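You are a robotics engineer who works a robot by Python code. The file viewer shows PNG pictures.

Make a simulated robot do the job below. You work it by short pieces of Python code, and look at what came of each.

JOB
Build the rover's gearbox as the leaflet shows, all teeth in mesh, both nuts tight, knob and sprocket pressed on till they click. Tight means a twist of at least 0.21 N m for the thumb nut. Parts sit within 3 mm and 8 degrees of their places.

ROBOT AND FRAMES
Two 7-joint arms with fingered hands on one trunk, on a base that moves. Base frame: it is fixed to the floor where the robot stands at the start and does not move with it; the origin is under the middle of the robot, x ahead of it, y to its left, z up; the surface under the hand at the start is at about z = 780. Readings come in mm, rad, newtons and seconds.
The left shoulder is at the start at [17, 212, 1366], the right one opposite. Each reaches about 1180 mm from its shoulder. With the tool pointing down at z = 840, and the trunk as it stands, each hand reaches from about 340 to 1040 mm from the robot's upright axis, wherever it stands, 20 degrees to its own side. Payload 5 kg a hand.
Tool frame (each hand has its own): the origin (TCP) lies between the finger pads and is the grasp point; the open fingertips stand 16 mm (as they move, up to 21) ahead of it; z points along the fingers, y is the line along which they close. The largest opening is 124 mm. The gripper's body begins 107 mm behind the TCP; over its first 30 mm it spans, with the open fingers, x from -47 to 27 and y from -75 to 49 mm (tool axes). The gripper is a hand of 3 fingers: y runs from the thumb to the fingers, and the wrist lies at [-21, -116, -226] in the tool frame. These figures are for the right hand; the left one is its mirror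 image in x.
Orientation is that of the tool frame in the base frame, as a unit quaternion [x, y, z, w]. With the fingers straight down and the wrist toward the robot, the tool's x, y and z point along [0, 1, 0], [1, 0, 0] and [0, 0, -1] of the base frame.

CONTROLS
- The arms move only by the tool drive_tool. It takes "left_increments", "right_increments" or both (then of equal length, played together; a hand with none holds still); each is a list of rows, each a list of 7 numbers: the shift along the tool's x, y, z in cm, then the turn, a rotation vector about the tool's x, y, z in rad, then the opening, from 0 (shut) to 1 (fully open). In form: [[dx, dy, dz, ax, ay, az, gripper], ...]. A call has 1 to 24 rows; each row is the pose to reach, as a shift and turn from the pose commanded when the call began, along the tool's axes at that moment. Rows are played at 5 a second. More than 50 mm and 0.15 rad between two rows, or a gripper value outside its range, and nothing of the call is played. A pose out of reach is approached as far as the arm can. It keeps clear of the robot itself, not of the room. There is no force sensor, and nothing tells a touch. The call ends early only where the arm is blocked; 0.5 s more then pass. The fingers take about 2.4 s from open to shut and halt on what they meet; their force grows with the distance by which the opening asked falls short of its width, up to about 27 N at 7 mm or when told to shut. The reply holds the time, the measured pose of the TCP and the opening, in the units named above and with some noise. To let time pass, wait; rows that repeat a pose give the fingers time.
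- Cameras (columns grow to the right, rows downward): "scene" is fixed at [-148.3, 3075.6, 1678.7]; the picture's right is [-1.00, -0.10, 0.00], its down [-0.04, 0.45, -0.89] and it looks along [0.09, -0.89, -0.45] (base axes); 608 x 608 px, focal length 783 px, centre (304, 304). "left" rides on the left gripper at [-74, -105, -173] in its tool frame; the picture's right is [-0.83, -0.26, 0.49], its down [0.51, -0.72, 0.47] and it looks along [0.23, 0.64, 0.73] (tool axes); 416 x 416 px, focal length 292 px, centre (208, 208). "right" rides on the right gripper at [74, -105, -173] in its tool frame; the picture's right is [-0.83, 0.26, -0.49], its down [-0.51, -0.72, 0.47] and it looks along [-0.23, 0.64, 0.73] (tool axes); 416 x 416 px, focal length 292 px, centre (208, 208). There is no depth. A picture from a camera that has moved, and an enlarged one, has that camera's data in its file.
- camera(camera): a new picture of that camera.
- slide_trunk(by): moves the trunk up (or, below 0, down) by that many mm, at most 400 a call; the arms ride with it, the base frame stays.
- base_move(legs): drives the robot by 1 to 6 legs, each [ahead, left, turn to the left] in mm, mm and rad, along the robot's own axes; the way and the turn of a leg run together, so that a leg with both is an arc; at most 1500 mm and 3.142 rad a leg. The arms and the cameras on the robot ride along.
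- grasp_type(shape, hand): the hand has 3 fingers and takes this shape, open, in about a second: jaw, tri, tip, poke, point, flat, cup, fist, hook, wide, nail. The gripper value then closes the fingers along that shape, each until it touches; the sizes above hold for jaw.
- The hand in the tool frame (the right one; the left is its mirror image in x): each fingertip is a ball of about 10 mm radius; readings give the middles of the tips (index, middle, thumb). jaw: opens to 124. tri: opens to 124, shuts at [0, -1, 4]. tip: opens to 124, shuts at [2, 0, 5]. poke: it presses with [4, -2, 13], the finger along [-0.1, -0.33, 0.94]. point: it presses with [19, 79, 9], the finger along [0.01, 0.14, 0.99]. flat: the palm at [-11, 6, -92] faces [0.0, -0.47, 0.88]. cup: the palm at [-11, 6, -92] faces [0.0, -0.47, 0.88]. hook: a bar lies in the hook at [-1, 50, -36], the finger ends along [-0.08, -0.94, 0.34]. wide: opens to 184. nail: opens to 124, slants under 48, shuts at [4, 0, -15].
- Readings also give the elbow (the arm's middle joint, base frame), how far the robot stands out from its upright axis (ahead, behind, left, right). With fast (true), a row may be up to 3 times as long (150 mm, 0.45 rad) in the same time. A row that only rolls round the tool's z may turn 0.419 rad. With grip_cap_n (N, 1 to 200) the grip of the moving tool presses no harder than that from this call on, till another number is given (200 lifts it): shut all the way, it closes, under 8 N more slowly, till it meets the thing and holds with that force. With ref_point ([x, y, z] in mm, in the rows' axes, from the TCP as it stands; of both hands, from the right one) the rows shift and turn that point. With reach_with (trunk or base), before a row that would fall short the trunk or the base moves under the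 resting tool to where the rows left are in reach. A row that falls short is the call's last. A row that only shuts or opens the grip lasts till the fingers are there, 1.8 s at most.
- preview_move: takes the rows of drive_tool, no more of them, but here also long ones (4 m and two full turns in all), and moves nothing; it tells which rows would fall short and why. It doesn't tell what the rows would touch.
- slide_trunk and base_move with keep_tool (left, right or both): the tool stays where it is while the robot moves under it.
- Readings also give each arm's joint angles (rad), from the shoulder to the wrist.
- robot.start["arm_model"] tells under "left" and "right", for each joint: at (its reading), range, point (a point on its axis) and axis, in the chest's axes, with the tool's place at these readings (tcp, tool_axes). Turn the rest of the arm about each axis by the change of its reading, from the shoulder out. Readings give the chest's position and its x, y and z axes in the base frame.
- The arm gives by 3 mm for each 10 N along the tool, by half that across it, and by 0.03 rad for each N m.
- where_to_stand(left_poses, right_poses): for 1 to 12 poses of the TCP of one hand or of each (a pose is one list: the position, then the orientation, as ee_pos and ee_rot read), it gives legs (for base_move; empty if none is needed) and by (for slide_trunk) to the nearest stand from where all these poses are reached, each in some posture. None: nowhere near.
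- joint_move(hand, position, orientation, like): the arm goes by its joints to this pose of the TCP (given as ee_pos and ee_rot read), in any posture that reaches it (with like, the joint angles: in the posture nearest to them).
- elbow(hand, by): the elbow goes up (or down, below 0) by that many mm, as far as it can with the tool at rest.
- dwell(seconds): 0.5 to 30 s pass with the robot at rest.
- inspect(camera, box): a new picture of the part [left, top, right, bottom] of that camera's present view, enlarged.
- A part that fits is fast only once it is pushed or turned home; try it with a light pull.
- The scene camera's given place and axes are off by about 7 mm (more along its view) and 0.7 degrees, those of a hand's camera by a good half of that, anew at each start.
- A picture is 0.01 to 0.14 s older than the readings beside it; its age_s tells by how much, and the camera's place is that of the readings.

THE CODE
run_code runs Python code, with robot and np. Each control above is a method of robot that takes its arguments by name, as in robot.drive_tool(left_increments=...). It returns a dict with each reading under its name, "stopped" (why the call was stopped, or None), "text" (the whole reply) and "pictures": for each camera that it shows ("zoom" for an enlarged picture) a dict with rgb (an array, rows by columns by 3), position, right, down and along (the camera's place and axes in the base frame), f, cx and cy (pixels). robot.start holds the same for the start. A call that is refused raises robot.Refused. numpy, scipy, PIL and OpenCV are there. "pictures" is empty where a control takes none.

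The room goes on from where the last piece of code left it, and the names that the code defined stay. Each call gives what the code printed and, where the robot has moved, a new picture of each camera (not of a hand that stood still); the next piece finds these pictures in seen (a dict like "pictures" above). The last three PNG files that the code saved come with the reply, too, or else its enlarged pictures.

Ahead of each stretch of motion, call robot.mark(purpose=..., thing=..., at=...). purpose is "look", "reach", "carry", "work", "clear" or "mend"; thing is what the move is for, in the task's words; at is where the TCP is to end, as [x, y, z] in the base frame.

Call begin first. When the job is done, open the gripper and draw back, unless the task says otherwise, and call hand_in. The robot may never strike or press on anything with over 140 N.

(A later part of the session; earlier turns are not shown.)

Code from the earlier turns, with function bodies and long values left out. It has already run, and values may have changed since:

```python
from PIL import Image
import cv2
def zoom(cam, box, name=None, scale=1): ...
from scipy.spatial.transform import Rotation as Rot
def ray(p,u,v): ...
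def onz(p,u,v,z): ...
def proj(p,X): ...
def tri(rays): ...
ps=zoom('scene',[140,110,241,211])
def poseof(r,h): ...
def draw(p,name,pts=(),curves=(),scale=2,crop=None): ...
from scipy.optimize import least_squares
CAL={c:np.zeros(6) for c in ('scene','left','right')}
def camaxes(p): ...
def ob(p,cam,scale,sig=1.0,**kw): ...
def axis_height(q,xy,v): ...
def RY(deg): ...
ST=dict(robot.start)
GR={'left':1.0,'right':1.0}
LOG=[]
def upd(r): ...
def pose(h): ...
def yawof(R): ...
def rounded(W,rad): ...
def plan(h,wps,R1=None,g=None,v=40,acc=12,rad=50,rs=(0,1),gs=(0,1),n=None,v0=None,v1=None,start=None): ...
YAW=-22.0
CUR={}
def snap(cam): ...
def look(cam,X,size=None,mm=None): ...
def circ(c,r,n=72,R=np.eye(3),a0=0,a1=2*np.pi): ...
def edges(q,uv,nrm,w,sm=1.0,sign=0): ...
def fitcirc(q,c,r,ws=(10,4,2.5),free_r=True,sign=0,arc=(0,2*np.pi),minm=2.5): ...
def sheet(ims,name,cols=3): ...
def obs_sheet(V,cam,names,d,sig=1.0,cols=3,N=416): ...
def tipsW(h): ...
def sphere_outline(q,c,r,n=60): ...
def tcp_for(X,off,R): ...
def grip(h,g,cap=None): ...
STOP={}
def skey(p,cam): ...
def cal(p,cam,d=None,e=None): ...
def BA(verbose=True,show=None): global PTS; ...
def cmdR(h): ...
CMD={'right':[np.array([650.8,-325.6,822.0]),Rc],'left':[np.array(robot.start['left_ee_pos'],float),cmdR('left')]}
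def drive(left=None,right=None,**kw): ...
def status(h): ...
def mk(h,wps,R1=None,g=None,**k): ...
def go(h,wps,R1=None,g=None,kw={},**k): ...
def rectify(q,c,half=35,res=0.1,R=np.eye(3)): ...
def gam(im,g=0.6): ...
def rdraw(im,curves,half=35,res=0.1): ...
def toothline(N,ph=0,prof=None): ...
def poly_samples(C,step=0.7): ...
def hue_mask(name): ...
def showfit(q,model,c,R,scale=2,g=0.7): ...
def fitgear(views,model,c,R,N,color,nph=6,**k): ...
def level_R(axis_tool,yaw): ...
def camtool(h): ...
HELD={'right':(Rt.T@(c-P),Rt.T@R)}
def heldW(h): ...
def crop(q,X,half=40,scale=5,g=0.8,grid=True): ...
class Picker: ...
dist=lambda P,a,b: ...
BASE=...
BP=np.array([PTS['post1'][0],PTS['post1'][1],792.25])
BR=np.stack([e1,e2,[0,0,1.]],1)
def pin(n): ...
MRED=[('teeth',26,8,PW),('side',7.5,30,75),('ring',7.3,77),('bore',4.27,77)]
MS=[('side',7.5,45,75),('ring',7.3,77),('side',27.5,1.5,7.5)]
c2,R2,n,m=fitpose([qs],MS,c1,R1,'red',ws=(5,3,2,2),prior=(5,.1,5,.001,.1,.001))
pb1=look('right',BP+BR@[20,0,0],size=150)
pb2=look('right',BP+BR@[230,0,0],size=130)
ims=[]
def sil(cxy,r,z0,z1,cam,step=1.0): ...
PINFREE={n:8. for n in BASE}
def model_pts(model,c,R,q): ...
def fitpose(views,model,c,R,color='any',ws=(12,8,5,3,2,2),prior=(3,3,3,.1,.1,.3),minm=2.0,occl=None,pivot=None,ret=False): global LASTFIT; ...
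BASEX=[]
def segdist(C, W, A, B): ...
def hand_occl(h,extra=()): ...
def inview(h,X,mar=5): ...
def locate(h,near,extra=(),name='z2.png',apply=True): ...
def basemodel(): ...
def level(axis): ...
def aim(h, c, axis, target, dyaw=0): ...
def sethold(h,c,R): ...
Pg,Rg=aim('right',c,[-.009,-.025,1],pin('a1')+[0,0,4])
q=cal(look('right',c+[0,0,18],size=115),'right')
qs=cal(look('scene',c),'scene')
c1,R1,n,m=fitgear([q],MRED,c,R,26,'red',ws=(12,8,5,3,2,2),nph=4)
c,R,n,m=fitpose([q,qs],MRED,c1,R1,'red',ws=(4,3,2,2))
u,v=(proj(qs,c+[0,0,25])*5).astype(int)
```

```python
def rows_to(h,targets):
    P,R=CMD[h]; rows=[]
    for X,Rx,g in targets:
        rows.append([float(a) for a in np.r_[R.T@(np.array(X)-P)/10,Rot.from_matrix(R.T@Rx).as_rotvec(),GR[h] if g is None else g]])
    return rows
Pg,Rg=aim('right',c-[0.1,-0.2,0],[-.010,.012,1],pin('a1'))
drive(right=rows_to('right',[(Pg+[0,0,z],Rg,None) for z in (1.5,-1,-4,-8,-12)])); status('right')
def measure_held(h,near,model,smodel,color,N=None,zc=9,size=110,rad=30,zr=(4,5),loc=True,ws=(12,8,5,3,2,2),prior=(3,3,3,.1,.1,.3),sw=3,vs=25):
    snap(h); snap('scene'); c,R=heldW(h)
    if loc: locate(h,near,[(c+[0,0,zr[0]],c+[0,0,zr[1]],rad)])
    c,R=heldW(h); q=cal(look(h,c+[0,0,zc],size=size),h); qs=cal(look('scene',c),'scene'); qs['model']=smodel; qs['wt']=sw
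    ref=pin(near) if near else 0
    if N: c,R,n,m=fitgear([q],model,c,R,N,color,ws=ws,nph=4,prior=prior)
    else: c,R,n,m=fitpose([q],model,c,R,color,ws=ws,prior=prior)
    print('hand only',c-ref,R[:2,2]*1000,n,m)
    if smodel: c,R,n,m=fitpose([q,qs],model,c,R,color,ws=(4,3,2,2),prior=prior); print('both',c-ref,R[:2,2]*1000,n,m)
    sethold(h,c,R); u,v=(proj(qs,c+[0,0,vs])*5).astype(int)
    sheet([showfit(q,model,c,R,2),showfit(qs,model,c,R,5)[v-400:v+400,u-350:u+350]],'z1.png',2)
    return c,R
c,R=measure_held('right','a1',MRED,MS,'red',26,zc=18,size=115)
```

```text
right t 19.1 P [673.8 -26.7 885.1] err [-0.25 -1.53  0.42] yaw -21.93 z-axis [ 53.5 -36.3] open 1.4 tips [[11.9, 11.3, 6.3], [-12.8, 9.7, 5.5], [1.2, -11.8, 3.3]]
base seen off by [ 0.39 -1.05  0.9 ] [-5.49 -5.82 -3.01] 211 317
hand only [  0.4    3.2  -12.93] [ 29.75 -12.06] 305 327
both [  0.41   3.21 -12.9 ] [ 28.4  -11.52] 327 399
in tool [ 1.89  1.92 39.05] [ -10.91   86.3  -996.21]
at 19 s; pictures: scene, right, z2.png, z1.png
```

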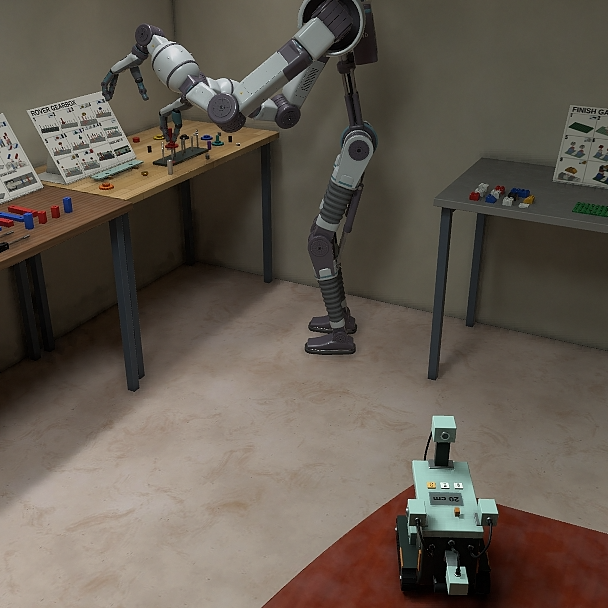

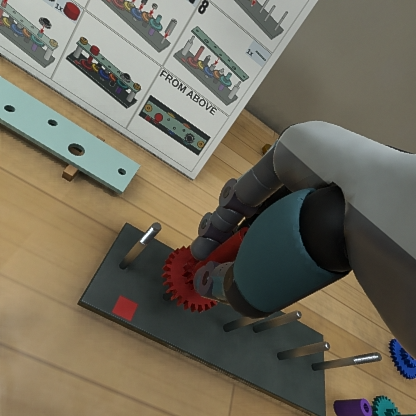

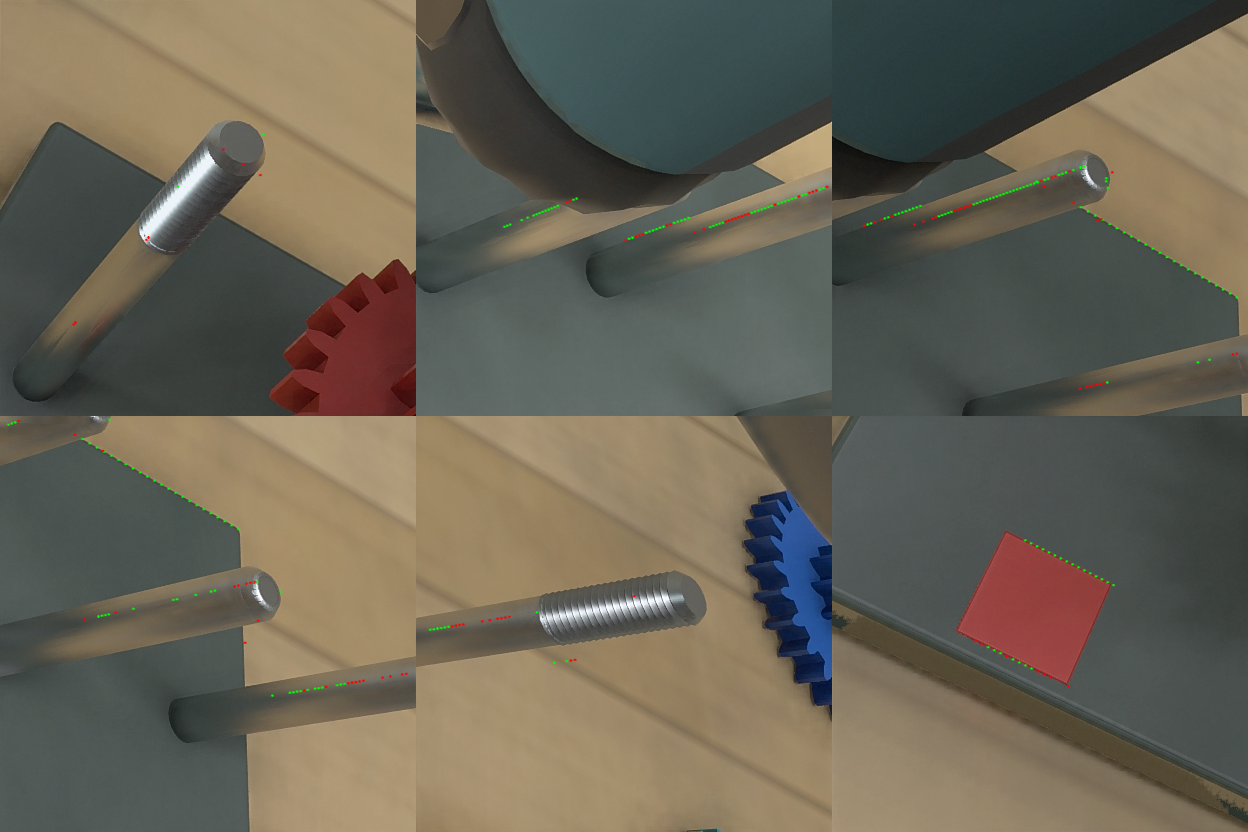

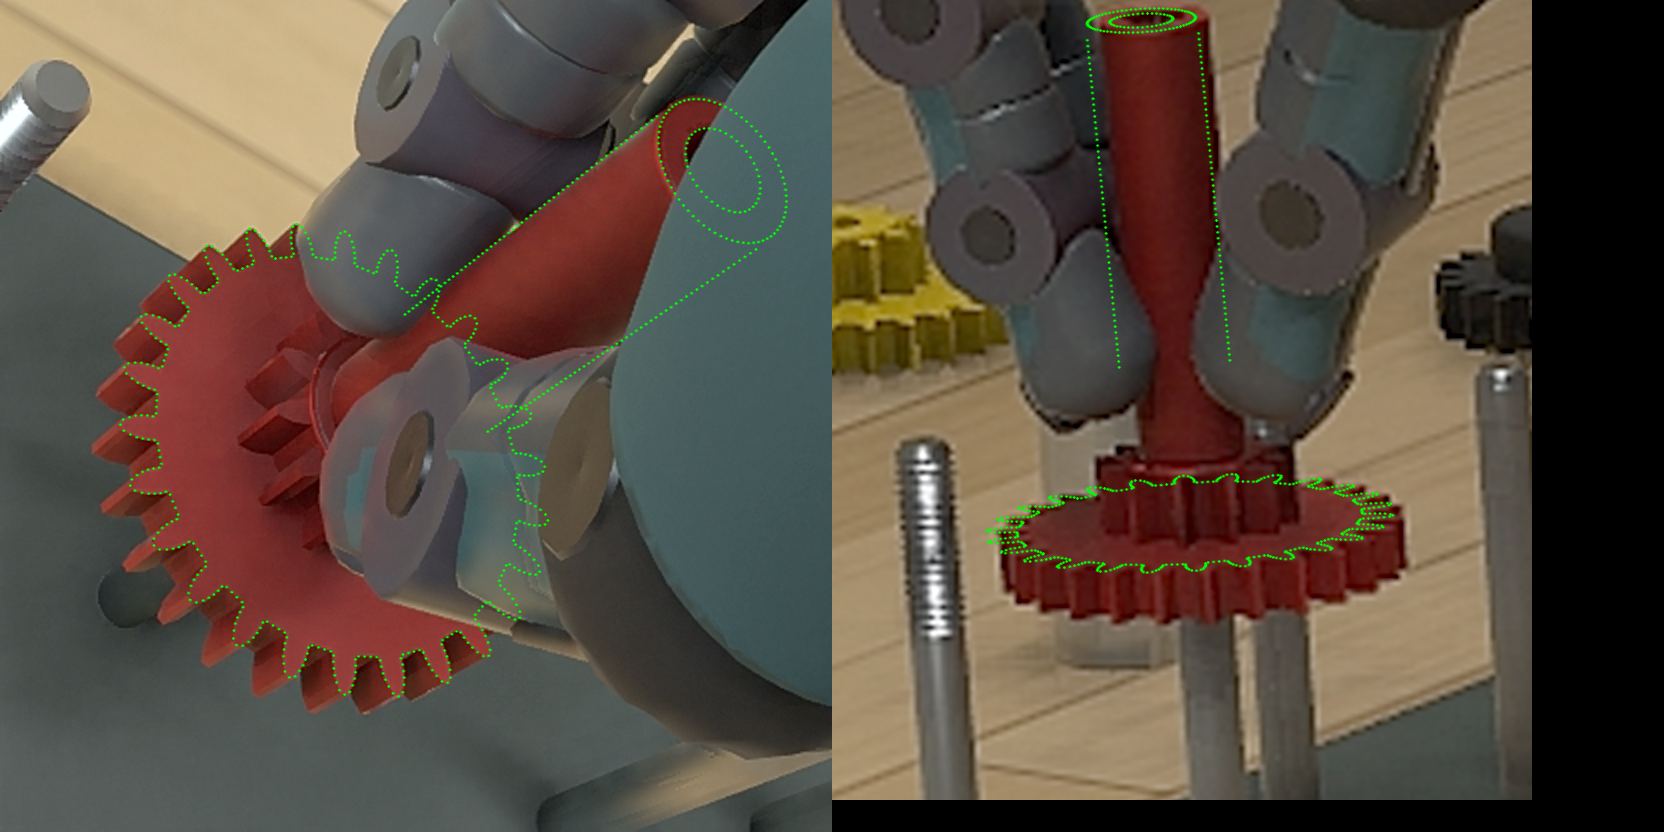

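```python
def scene_base(show=True):
    snap('scene'); p=zoom('scene',[140,110,241,211]); 
    a=cv2.cvtColor(ps['rgb'],cv2.COLOR_RGB2GRAY).astype(np.float32); b=cv2.cvtColor(p['rgb'],cv2.COLOR_RGB2GRAY).astype(np.float32); out=[]
    for (u,v) in ((80,320),(205,315),(408,242),(290,295)):
        T=a[v-12:v+12,u-12:u+12]; S=b[v-24:v+24,u-24:u+24]
        T=cv2.resize(T,None,fx=4,fy=4,interpolation=cv2.INTER_CUBIC);S=cv2.resize(S,None,fx=4,fy=4,interpolation=cv2.INTER_CUBIC)
        r=cv2.matchTemplate(S,T,cv2.TM_CCOEFF_NORMED); _,mx,_,l=cv2.minMaxLoc(r); out.append((l[0]/4-12,l[1]/4-12,round(mx,2)))
    print('base shift in scene px',out); return p
scene_base()
def locate(h,near,extra=(),name='z2.png',apply=True):
    key=skey(CUR[h],h); STOP.pop(key,None); oc=hand_occl(h,extra); q0=cal(CUR[h],h); M=basemodel()
    cand=[pin(n)-[0,0,14] for n in sorted(BASE,key=lambda n:np.linalg.norm(pin(n)-pin(near)))]
    cand=[X for X in cand if inview(h,X) and not oc(q0,np.array([X+[0,0,12],X-[0,0,12]])).all()][:5]
    cand+=[X for X in [BP+BR@[19,-34,0]] if inview(h,X)]
    raw=[look(h,X,mm=50) for X in cand]; V=[cal(p,h) for p in raw]; best=None
    for d in ((0,0),(2,0),(-2,0),(0,2),(0,-2),(3,3),(-3,3),(3,-3),(-3,-3)):
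        r=fitpose(V,M,BP+np.r_[d,0],BR,ws=(12,6,3),prior=(2,2,1,.004,.004,.004),occl=oc,pivot=BASE[near])
        if best is None or r[2]>best[2]: best=r
        if best[2]>0.8*best[3] and best[2]>300: break
    c,R,n,m=fitpose(V,M,best[0],best[1],ws=(3,2,2),prior=(2,2,1,.004,.004,.004),occl=oc,pivot=BASE[near])
    print('base seen off by',c+R@np.array(BASE[near])-pin(near),Rot.from_matrix(R@BR.T).as_rotvec()*1000,n,m)
    ims=[]; data,r=LASTFIT; k=0
    for q,P,e,nr in data:
        im=gam(q['rgb'],0.7).copy()
        for (u,v),rr in zip(proj(q,c+P@R.T)-0.5,r[k:k+len(P)]): cv2.circle(im,(int(u*16),int(v*16)),10,(0,255,0) if abs(rr)<1 else (255,0,0),-1,cv2.LINE_AA,4)
        k+=len(P); ims.append(im)
    if name and n<0.8*m: sheet(ims,name,3)
    if apply:
        D=BR@R.T; pos=BP+D@(q0['position']-c); Mx=D@camaxes(q0); M0=camaxes(CUR[h])
        STOP[key]=np.r_[M0.T@(pos-np.array(CUR[h]['position'])),Rot.from_matrix(M0.T@Mx).as_rotvec()]-CAL[h]
        print('tool vs command',camtool(h)[0]-CMD[h][0],Rot.from_matrix(camtool(h)[1]@CMD[h][1].T).as_rotvec()*1000)
    return c,R
c,R=measure_held('right','a1',MRED,MS,'red',26,zc=18,size=115)
```

```text
base shift in scene px [(0.0, 0.0, 1.0), (0.25, 0.0, 0.98), (0.0, 0.0, 1.0), (0.0, 0.0, 0.98)]
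base seen off by [2.09 1.2  0.18] [-1.42 -0.46  0.48] 946 987
tool vs command [-2.33 -2.76  0.25] [ 2.46  0.31 -0.49]
hand only [ -1.27   0.96 -12.13] [24.44 -8.04] 302 323
both [ -0.74   0.36 -13.47] [ 28.87 -14.47] 334 459
in tool [ 1.57  2.49 40.36] [ -15.13   94.29 -995.43]
at 19 s; pictures: z1.png
```

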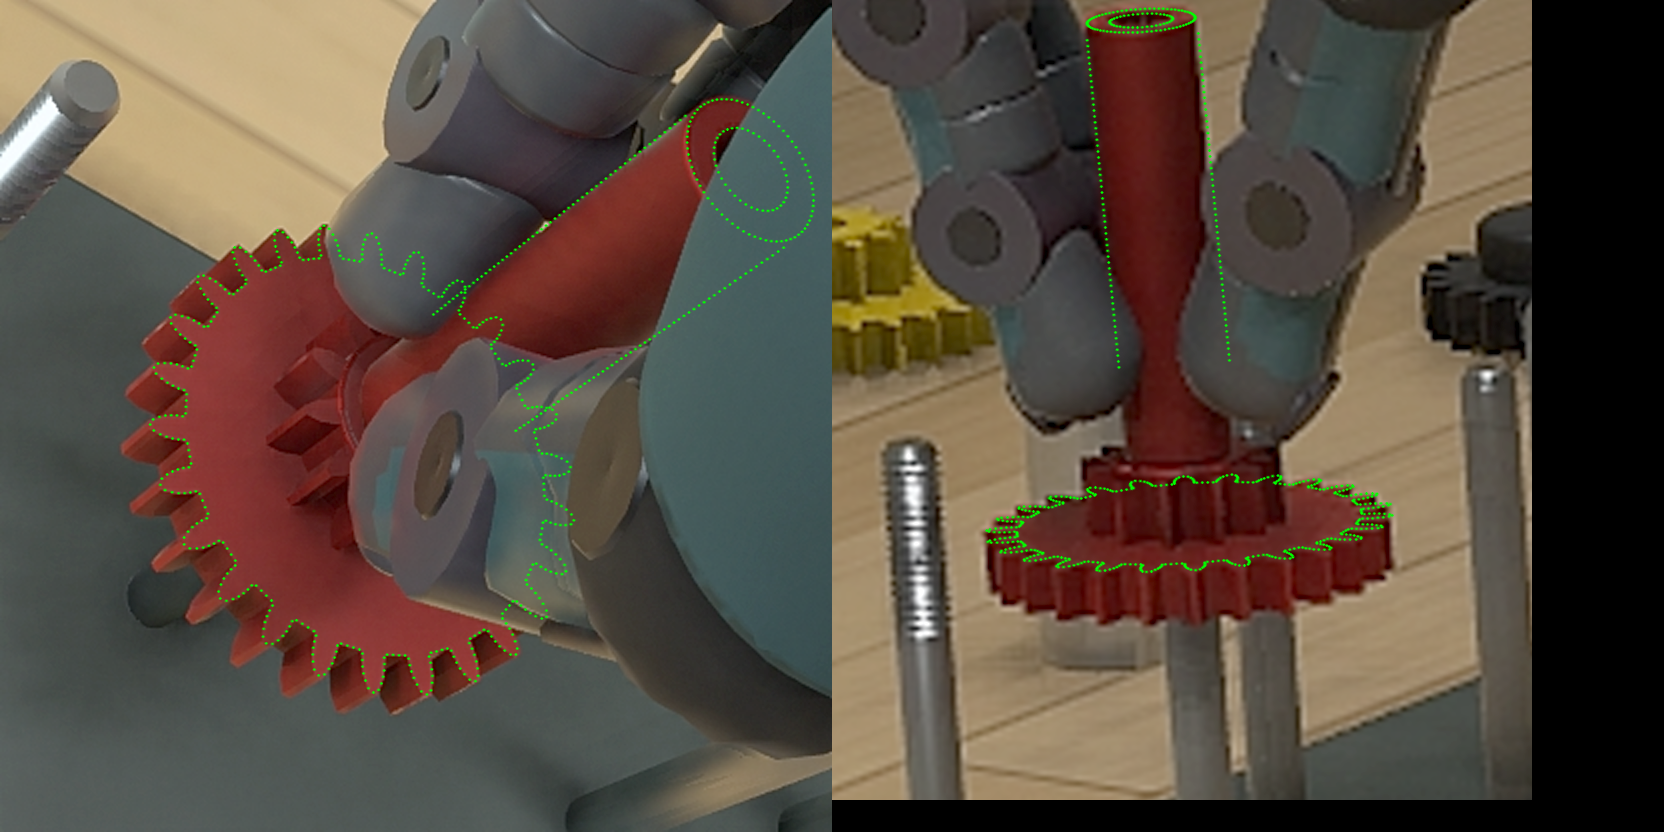

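```python
P,R_=CMD['right']; dz=792.25+0.5-c[2]; print(dz)
Rg=Rot.from_rotvec([0,0,0]).as_matrix()@R_
go('right',[P+[0.3,1.2,-10],P+[0.3,1.2,dz]],Rg,v=11,acc=4,rad=5)
c,R=measure_held('right','a1',MRED,MS,'red',26,zc=18,size=115)
```

```text
-52.032530157200654
right t 20.8 P [673.8 -26.2 831.5] err [-0.55 -2.23 -1.14] yaw -21.83 z-axis [ 55.1 -35.1] open 1.5 tips [[12.0, 10.0, 4.7], [-12.8, 9.7, 5.5], [1.2, -11.8, 3.3]]
base seen off by [ 0.73 -0.06  1.04] [-4.87 -0.13 -0.81] 251 270
tool vs command [-1.29 -2.03 -2.17] [ 6.99 -1.61  2.52]
hand only [ -1.52   3.35 -69.12] [ 37.8  -60.72] 166 214
both [ -2.41   4.55 -66.87] [ 40.77 -65.35] 183 293
in tool [ 2.33 -1.08 39.08] [ -53.08  124.11 -990.85]
at 21 s; pictures: scene, right, z1.png
```

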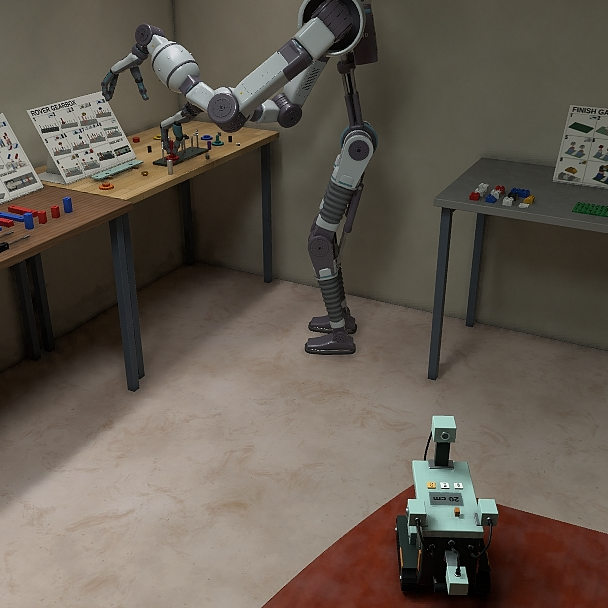

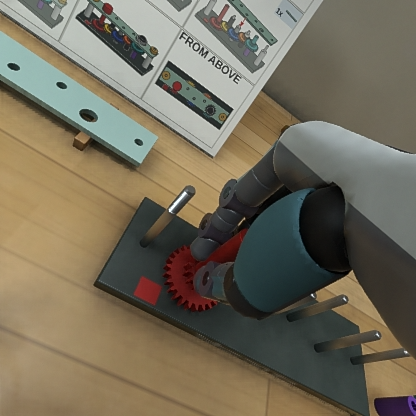

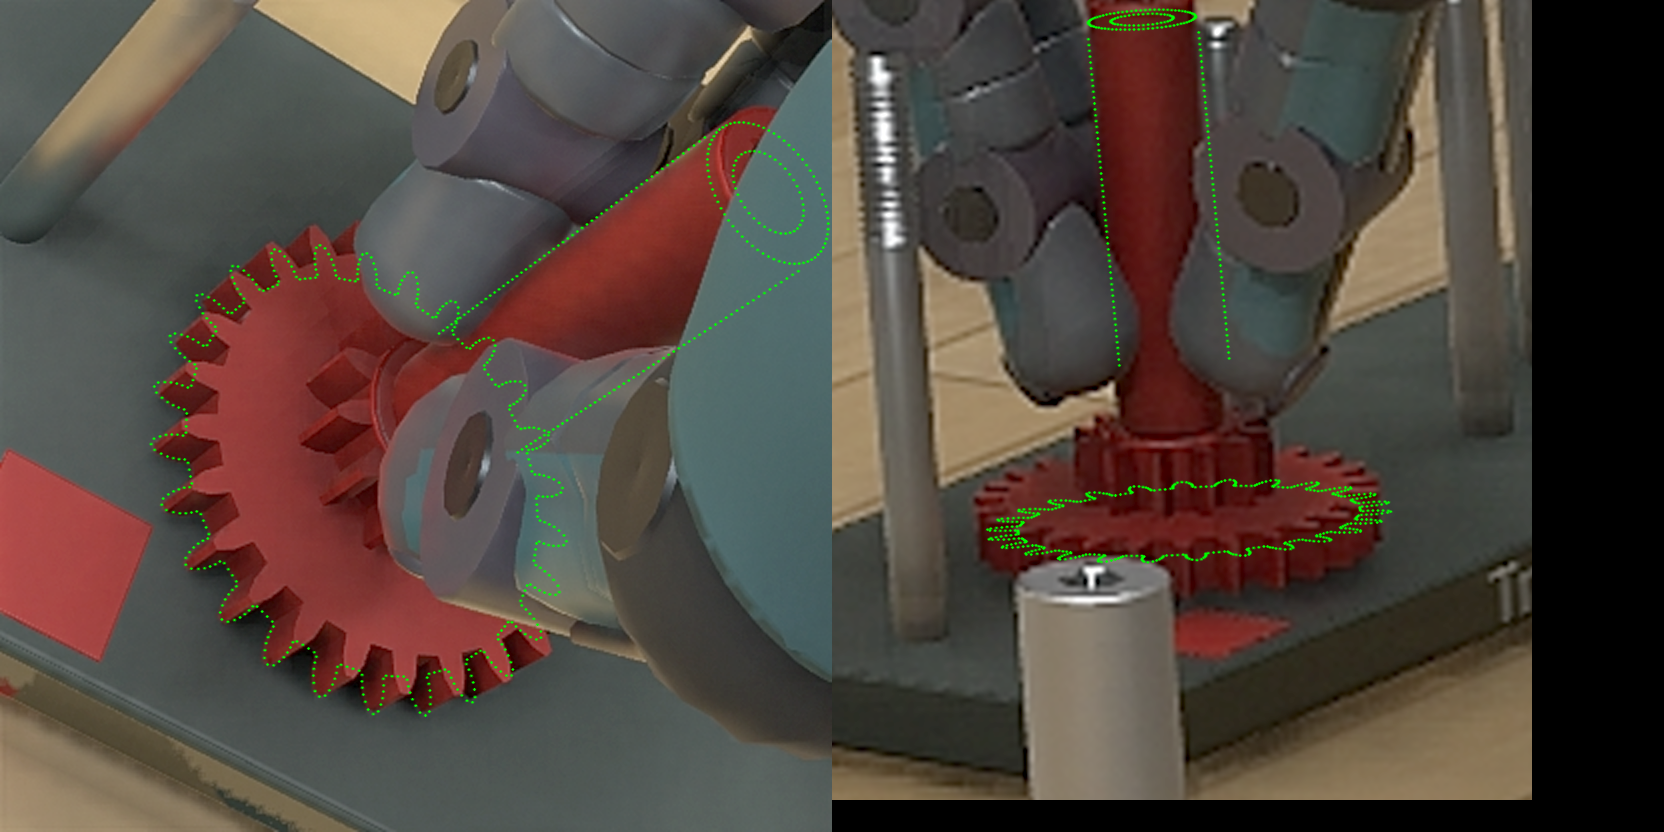

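```python
def release(h,g,up,R1=None,pre=2,v=30,then=(),rad=30,g2=None):
    P,R=CMD[h]; g0=GR[h]
    rows=[[0,0,0,0,0,0,g]]*pre; GR[h]=g
    rows+=mk(h,[P+[0,0,up]]+list(then),R1,g2,v=v,acc=10,rad=rad,rs=(0.3,1),gs=(0.5,1))
    r=drive(**{h:rows}); status(h); return r
P=CMD['right'][0]
robot.mark(purpose='clear',thing='red gear',at=[P[0],P[1]-30,915])
release('right',0.28,85,RY(YAW),pre=1,then=[(P[0],P[1]-40,920)])
robot.mark(purpose='reach',thing='white spacer',at=[685,-491,783])
r=upd(robot.grasp_type(shape='nail',hand='right')); GR['right']=1.0; status('right')
snap('right'); snap('scene'); PINFREE['a1']=None
c=pin('a1')-[0,0,66]
locate('right','a1',[(c,c+[0,0,77],9),(c+[0,0,4],c+[0,0,5],29)])
q=cal(look('right',c+[0,0,30],size=115),'right'); qs=cal(look('scene',c),'scene')
c,R,n,m=fitgear([q],MRED,c,np.eye(3),26,'red',ws=(8,5,3,2,2),prior=(.5,.5,2,.005,.005,.3)); print(c-pin('a1'),n,m)
u,v=(proj(qs,c+[0,0,25])*5).astype(int)
sheet([showfit(q,MRED,c,R,2),showfit(qs,MRED,c,R,5)[v-400:v+400,u-350:u+350]],'z1.png',2)
```

```text
right t 24.0 P [674.1 -65.1 919.3] err [-0.25 -1.13 -0.7 ] yaw -21.76 z-axis [0.5 2.8] open 34.8 tips [[11.9, 27.1, 5.1], [-12.9, 27.1, 3.8], [0.1, -27.9, 3.5]]
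right t 24.9 P [674.1 -64.7 919.5] err [-0.25 -0.73 -0.5 ] yaw -21.86 z-axis [0.5 2.8] open 114.6 tips [[1.3, 68.8, 3.8], [-13.3, -4.4, -55.0], [-0.1, -70.2, 3.2]]
base seen off by [ 1.48 -0.53 -0.5 ] [-0.35 -0.17  1.15] 503 543
tool vs command [-1.77 -0.21 -0.01] [ 3.13 -0.37  1.35]
[  0.81   0.41 -63.32] 584 612
at 25 s; pictures: scene, right, z1.png
```

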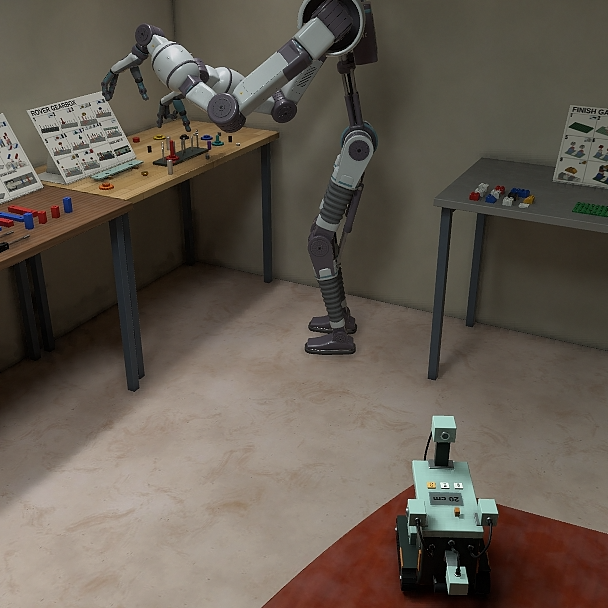

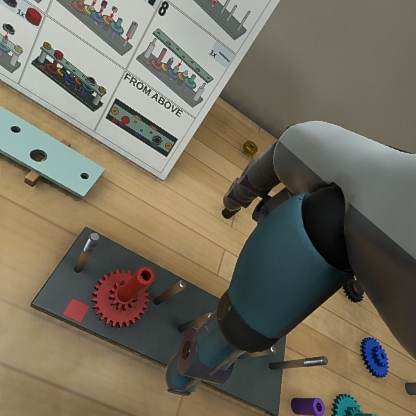

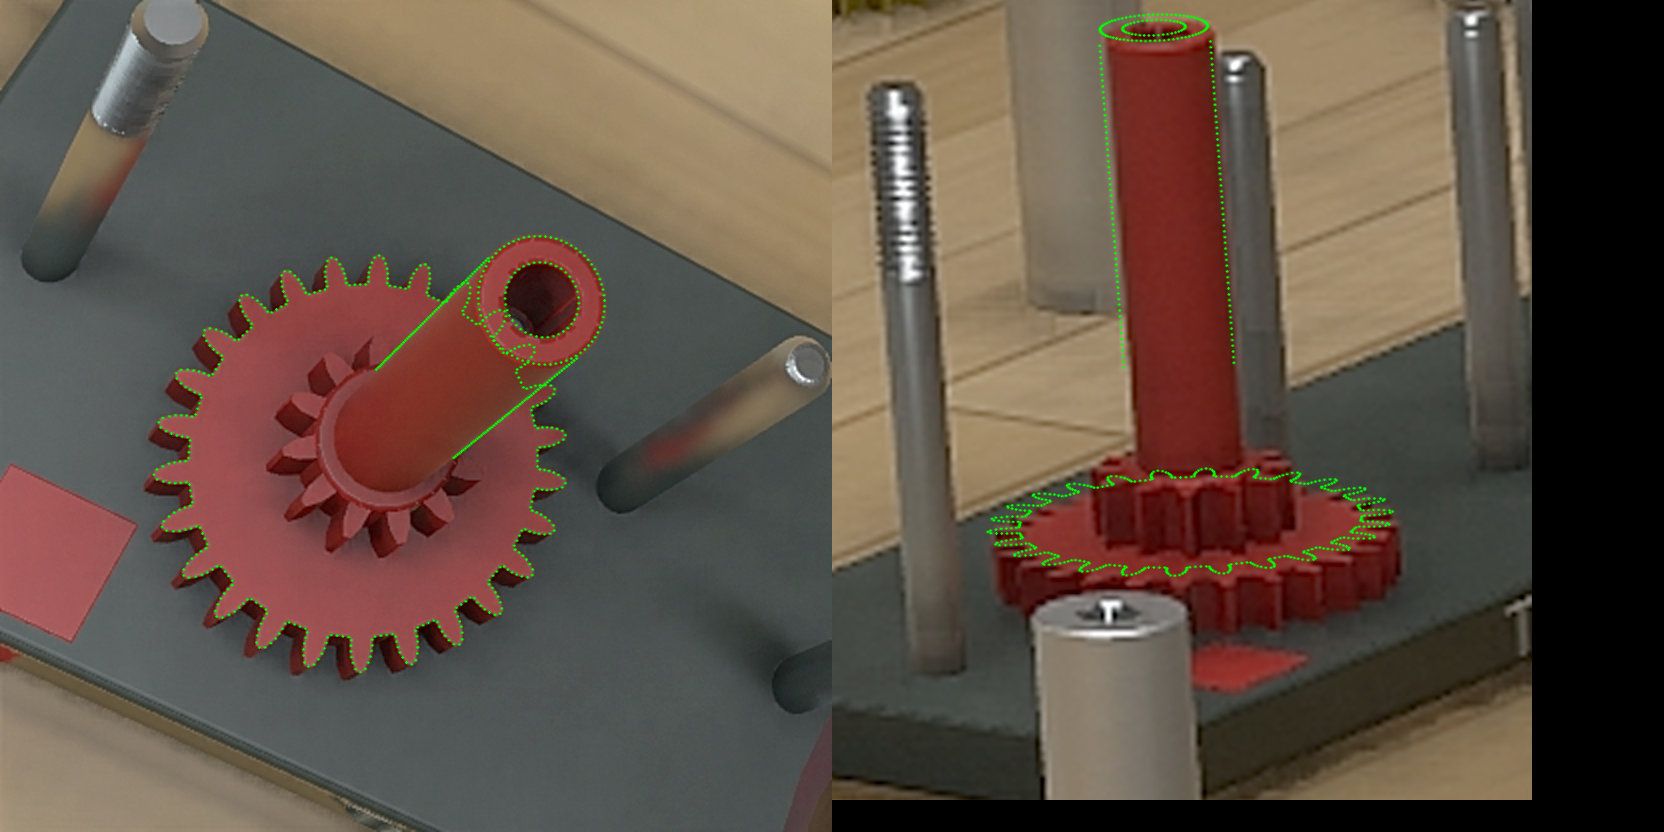

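```python
c0=pin('a1')-[0,0,65]
c2,R2,n,m=fitpose([qs],[('side',7.5,25,75),('ring',7.4,77)],c0,np.eye(3),'red',ws=(4,3,2,2),prior=(1,.01,3,.001,.001,.001)); print(c2-pin('a1'),n,m)
rect=lambda z:BP+np.array([[-18,-45,z],[262.4,-45,z],[262.4,45,z],[-18,45,z],[-18,-45,z]])@BR.T
im=gam(draw(qs,None,curves=[rect(0),rect(-12),circ(pin('post1')-[0,0,82],4),circ(pin('a3')-[0,0,66],4)],scale=6),0.5)
u,v=(proj(qs,c0)*6).astype(int)
Image.fromarray(im[v-300:v+400,u-750:u+900]).save('z1.png')
G2=dict(pur=PTS['pur'],blue=PTS['blue'],post2=pin('post2'),nut2=PTS['nut2'])
ims=[]
p=look('right',PTS['pur']-[0,0,15]); q=cal(p,'right'); X=PTS['pur']
ims.append(draw(q,None,curves=[circ(X,8),circ([X[0],X[1],779.2],8)],scale=2))
sheet(ims,'z2.png')
```

```text
[  0.39   0.   -64.57] 170 182
at 25 s; pictures: z1.png, z2.png
```

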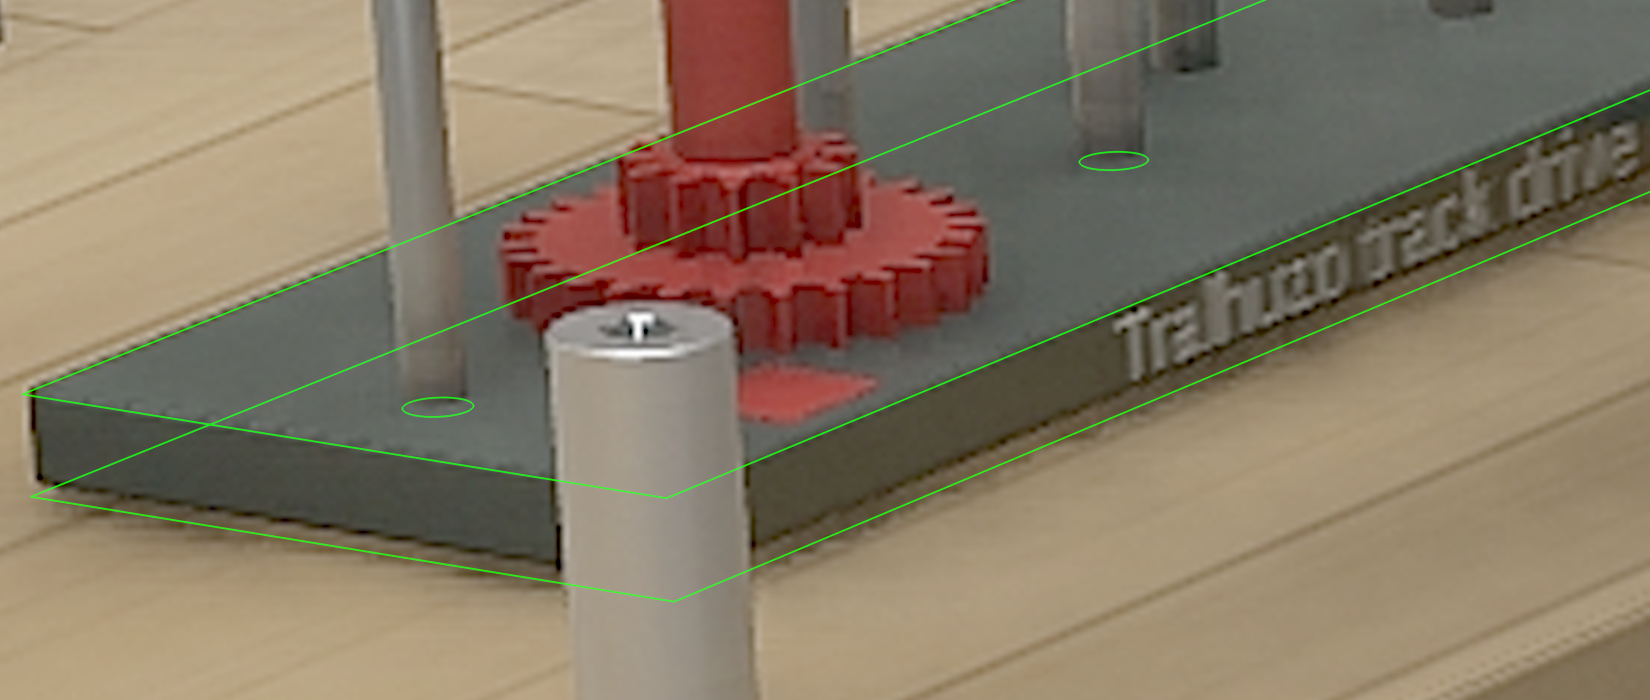

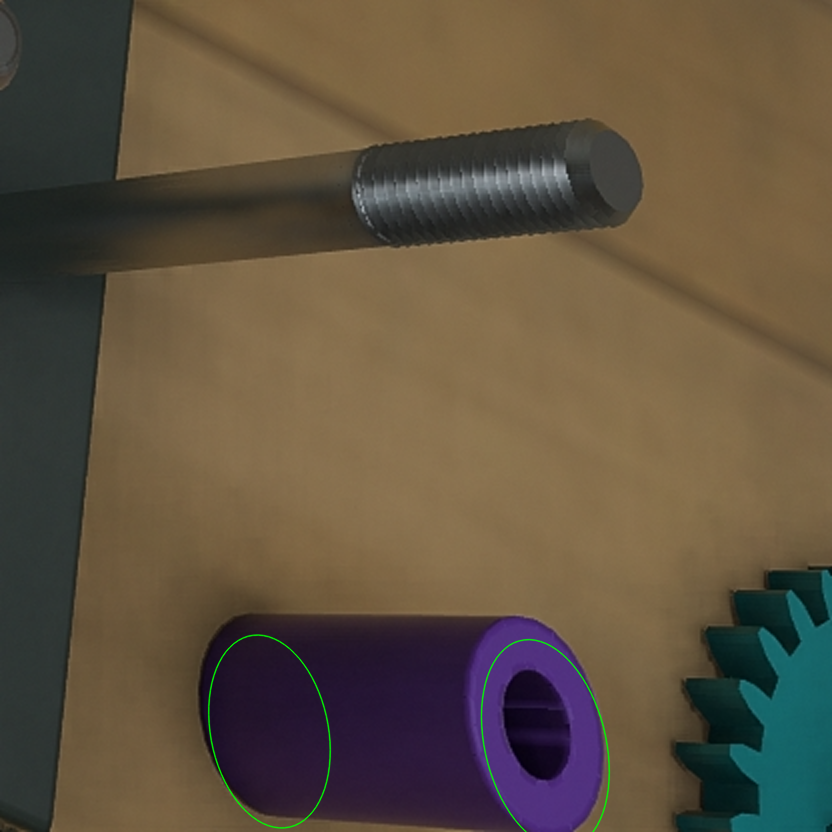

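```python
_bm=basemodel
def basemodel():
    M=_bm(); z=0.85
    M[0]=('poly',[[9.95,-42.05,z],[28.1,-42.05,z],[28.1,-25.95,z],[9.95,-25.95,z],[9.95,-42.05,z]],1.0)
    M[1]=('poly',[[-17.5,-44.5,z],[261.5,-44.5,z],[261.5,44.35,z],[-17.5,44.35,z],[-17.5,-44.5,z]],2.0,'back')
    return M
ZT=779.3; ZB=793.2
BASEX[:]=[('ring',7.3,78.4,BASE['a1'][:2]),('side',7.5,40,76,BASE['a1'][:2])]
Rg=RY(YAW); Pg=tcp_for([685.1,-491,808],[4,0,0],Rg); P=CMD['right'][0]
robot.mark(purpose='reach',thing='white spacer',at=[Pg[0],Pg[1],783])
go('right',[(678,-250,925),(Pg[0],Pg[1],890),Pg],Rg,0.22,v=42,acc=12,rad=60,gs=(0,0.85))
snap('right'); snap('scene'); X=PTS['wh1']
p1=look('right',X+[0,0,10],size=110); p3=look('scene',X); qs=cal(p3,'scene'); u,v=(proj(qs,X+[0,0,25])*5).astype(int); T=tipsW('right')
sheet([gam(draw(cal(p1,'right'),None,curves=[circ(X,8)],scale=2),.7),gam(draw(qs,None,curves=[sphere_outline(qs,t,10) for t in T],scale=5)[v-400:v+400,u-350:u+350])],'z1.png',2)
```

```text
STOPPED stopped in row 10 (right hand): the arm was blocked; the commanded pose is now the measured one
time_s: 27.6
left_ee_pos: [806.7, 94.3, 1069.1]
left_ee_rot: [0.707, 0.707, 0.0, -0.001]
left_opening: 123.5
left_shape: jaw
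left_fingertips: [[-9.5, 71.1, 3.6], [16.6, 71.5, 4.9], [-0.4, -72.5, 2.1]]
left_joint angles: [0.988, 0.276, -0.525, 1.627, 0.321, -1.63, 0.522]
left_elbow: [375.1, 323.8, 1067.3]
right_ee_pos: [684.0, -337.3, 913.2]
right_ee_rot: [0.829, 0.559, 0.002, -0.003]
right_opening: 50.5
right_shape: nail
right_fingertips: [[3.4, 34.5, -13.8], [-13.4, -4.0, -56.7], [2.9, -33.2, -15.9]]
right_joint angles: [0.513, 0.621, -0.314, 1.871, 0.276, -1.482, 0.773]
right_elbow: [178.9, -481.9, 1004.2]
right joints allow a turn about the tool's z of: [3.316, -3.84]
trunk travel left (down, up): [-549.0, 15.0]
robot x, y, heading: [-3.0, 1.6, -0.0]
stands out: [903.0, 260.0, 413.0, 573.0]
chest position: [-2.8, 0.3, 1369.4]
chest axes: [[0.9838, -0.0002, -0.1793], [0.0, 1.0, -0.0009], [0.1793, 0.0009, 0.9838]]
stopped in row 10 (right hand): the arm was blocked; the commanded pose is now the measured one
right t 27.6 P [ 684.  -337.3  913.2] err [0. 0. 0.] yaw -22.02 z-axis [-0.   7.2] open 50.5 tips [[3.4, 34.5, -13.8], [-13.4, -4.0, -56.7], [2.9, -33.2, -15.9]]
at 28 s; pictures: scene, right, z1.png
```

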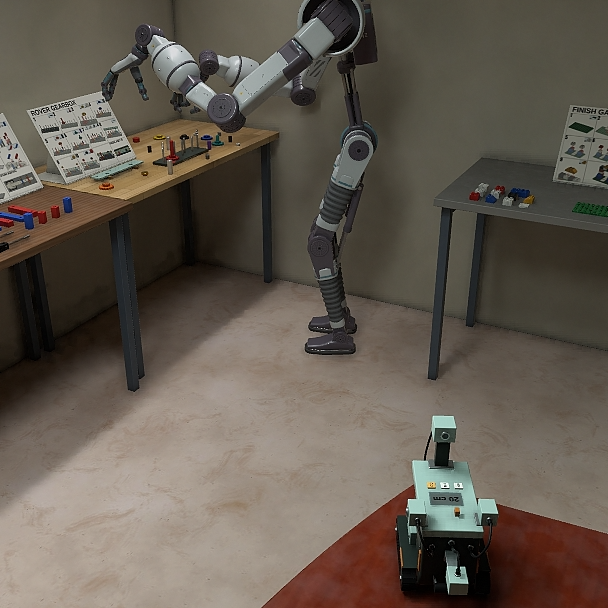

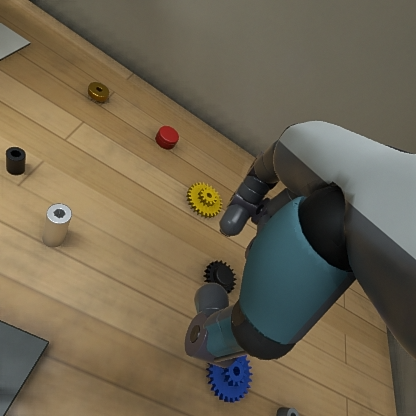

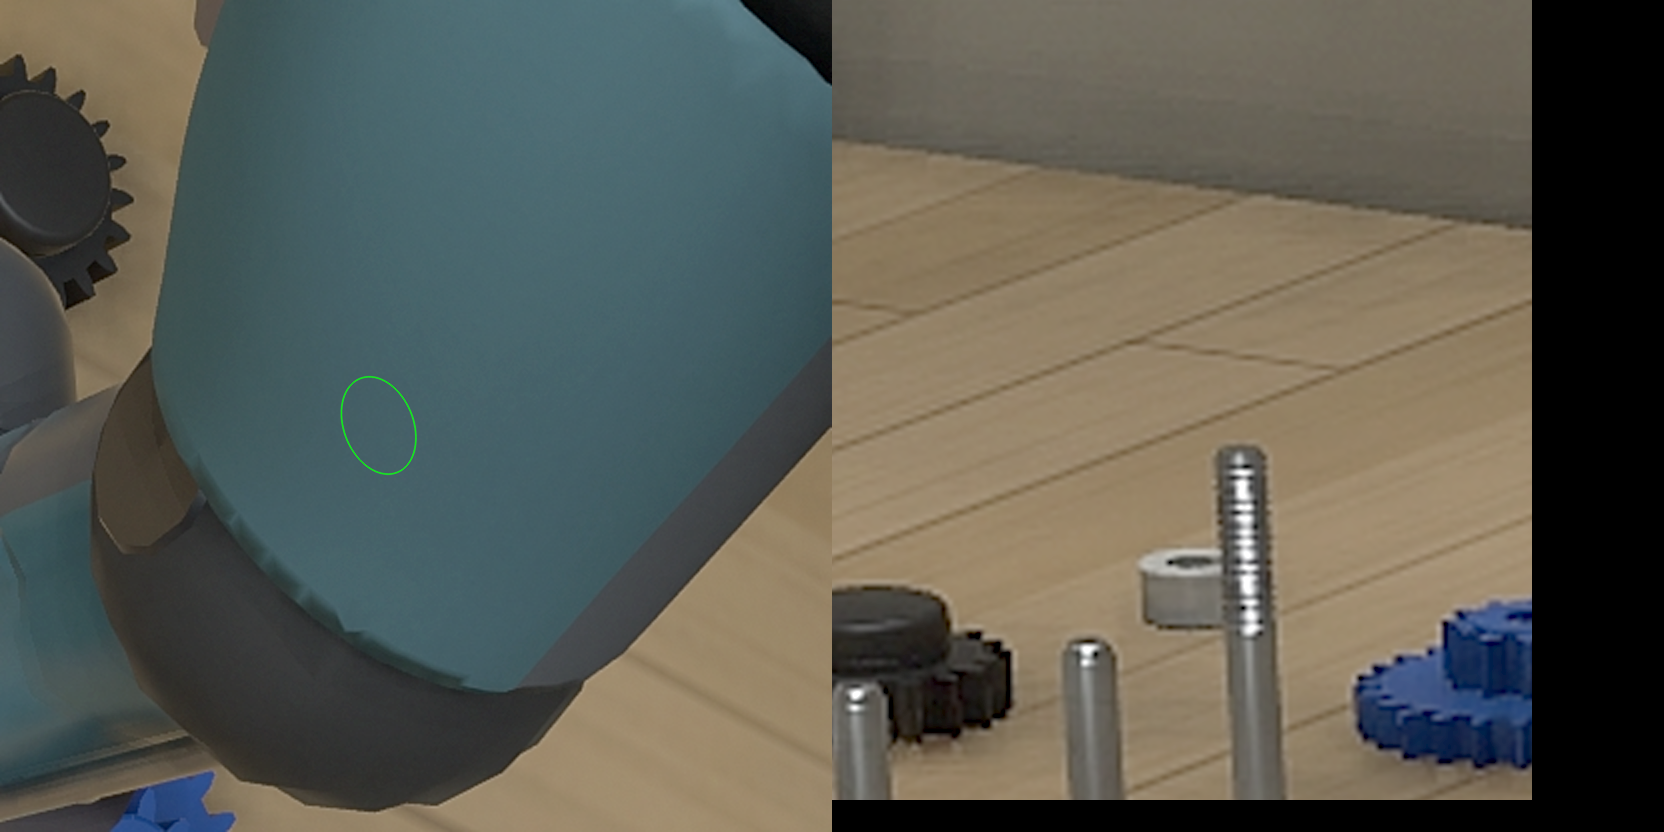

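```python
pw=zoom('scene',[170,40,400,270],'z1.png',2)
pw2=zoom('scene',[170,170,608,608],'z2.png',2)
for l in LOG: print(l['time_s'],l['right_ee_pos'],l['right_elbow'],l['right_joint angles'],l['stands out'])
```

```text
0.9 [609.7, -522.8, 1038.8] [165.5, -456.6, 982.8] [0.464, 0.511, 0.391, 1.909, 0.599, -1.7, -0.154] [903.0, 260.0, 413.0, 608.0]
3.4 [654.1, -326.6, 895.0] [147.1, -319.4, 916.4] [0.384, 0.22, 0.033, 1.927, -0.007, -1.534, 0.367] [903.0, 260.0, 413.0, 403.0]
5.1 [650.0, -326.3, 822.0] [115.3, -308.2, 907.2] [0.314, 0.201, 0.024, 1.84, -0.045, -1.375, 0.393] [903.0, 260.0, 413.0, 397.0]
6.6 [649.8, -326.5, 822.0] [115.3, -308.2, 907.2] [0.314, 0.201, 0.024, 1.84, -0.045, -1.375, 0.393] [903.0, 260.0, 413.0, 397.0]
9.4 [730.1, -351.9, 802.0] [182.3, -310.3, 926.3] [0.466, 0.209, 0.026, 1.59, -0.021, -1.271, 0.358] [902.0, 260.0, 413.0, 414.0]
11.1 [730.9, -354.9, 804.8] [185.7, -314.2, 927.6] [0.469, 0.211, 0.026, 1.588, -0.019, -1.272, 0.358] [902.0, 260.0, 413.0, 415.0]
12.4 [731.0, -352.3, 824.2] [187.7, -313.3, 933.3] [0.478, 0.213, 0.028, 1.62, -0.016, -1.312, 0.353] [903.0, 260.0, 413.0, 415.0]
16.5 [673.3, -26.9, 940.9] [260.2, -276.9, 954.8] [0.654, 0.175, -0.649, 1.871, -0.183, -1.751, 0.948] [902.0, 260.0, 413.0, 354.0]
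17.7 [672.8, -25.9, 899.0] [246.6, -273.5, 949.8] [0.62, 0.176, -0.672, 1.817, -0.22, -1.684, 0.969] [903.0, 260.0, 413.0, 355.0]
19.1 [673.8, -26.7, 885.1] [240.2, -278.8, 947.2] [0.613, 0.182, -0.675, 1.794, -0.204, -1.663, 0.984] [903.0, 260.0, 413.0, 358.0]
20.8 [673.8, -26.2, 831.5] [237.0, -293.0, 946.3] [0.607, 0.222, -0.745, 1.723, -0.188, -1.58, 1.075] [902.0, 260.0, 413.0, 378.0]
24.0 [674.1, -65.1, 919.3] [256.8, -314.2, 962.4] [0.66, 0.258, -0.632, 1.859, -0.051, -1.735, 0.963] [903.0, 260.0, 413.0, 398.0]
24.9 [674.1, -64.7, 919.5] [256.8, -314.2, 962.4] [0.66, 0.258, -0.634, 1.859, -0.052, -1.735, 0.965] [903.0, 260.0, 413.0, 397.0]
27.6 [684.0, -337.3, 913.2] [178.9, -481.9, 1004.2] [0.513, 0.621, -0.314, 1.871, 0.276, -1.482, 0.773] [903.0, 260.0, 413.0, 573.0]
at 28 s; pictures: z1.png, z2.png
```

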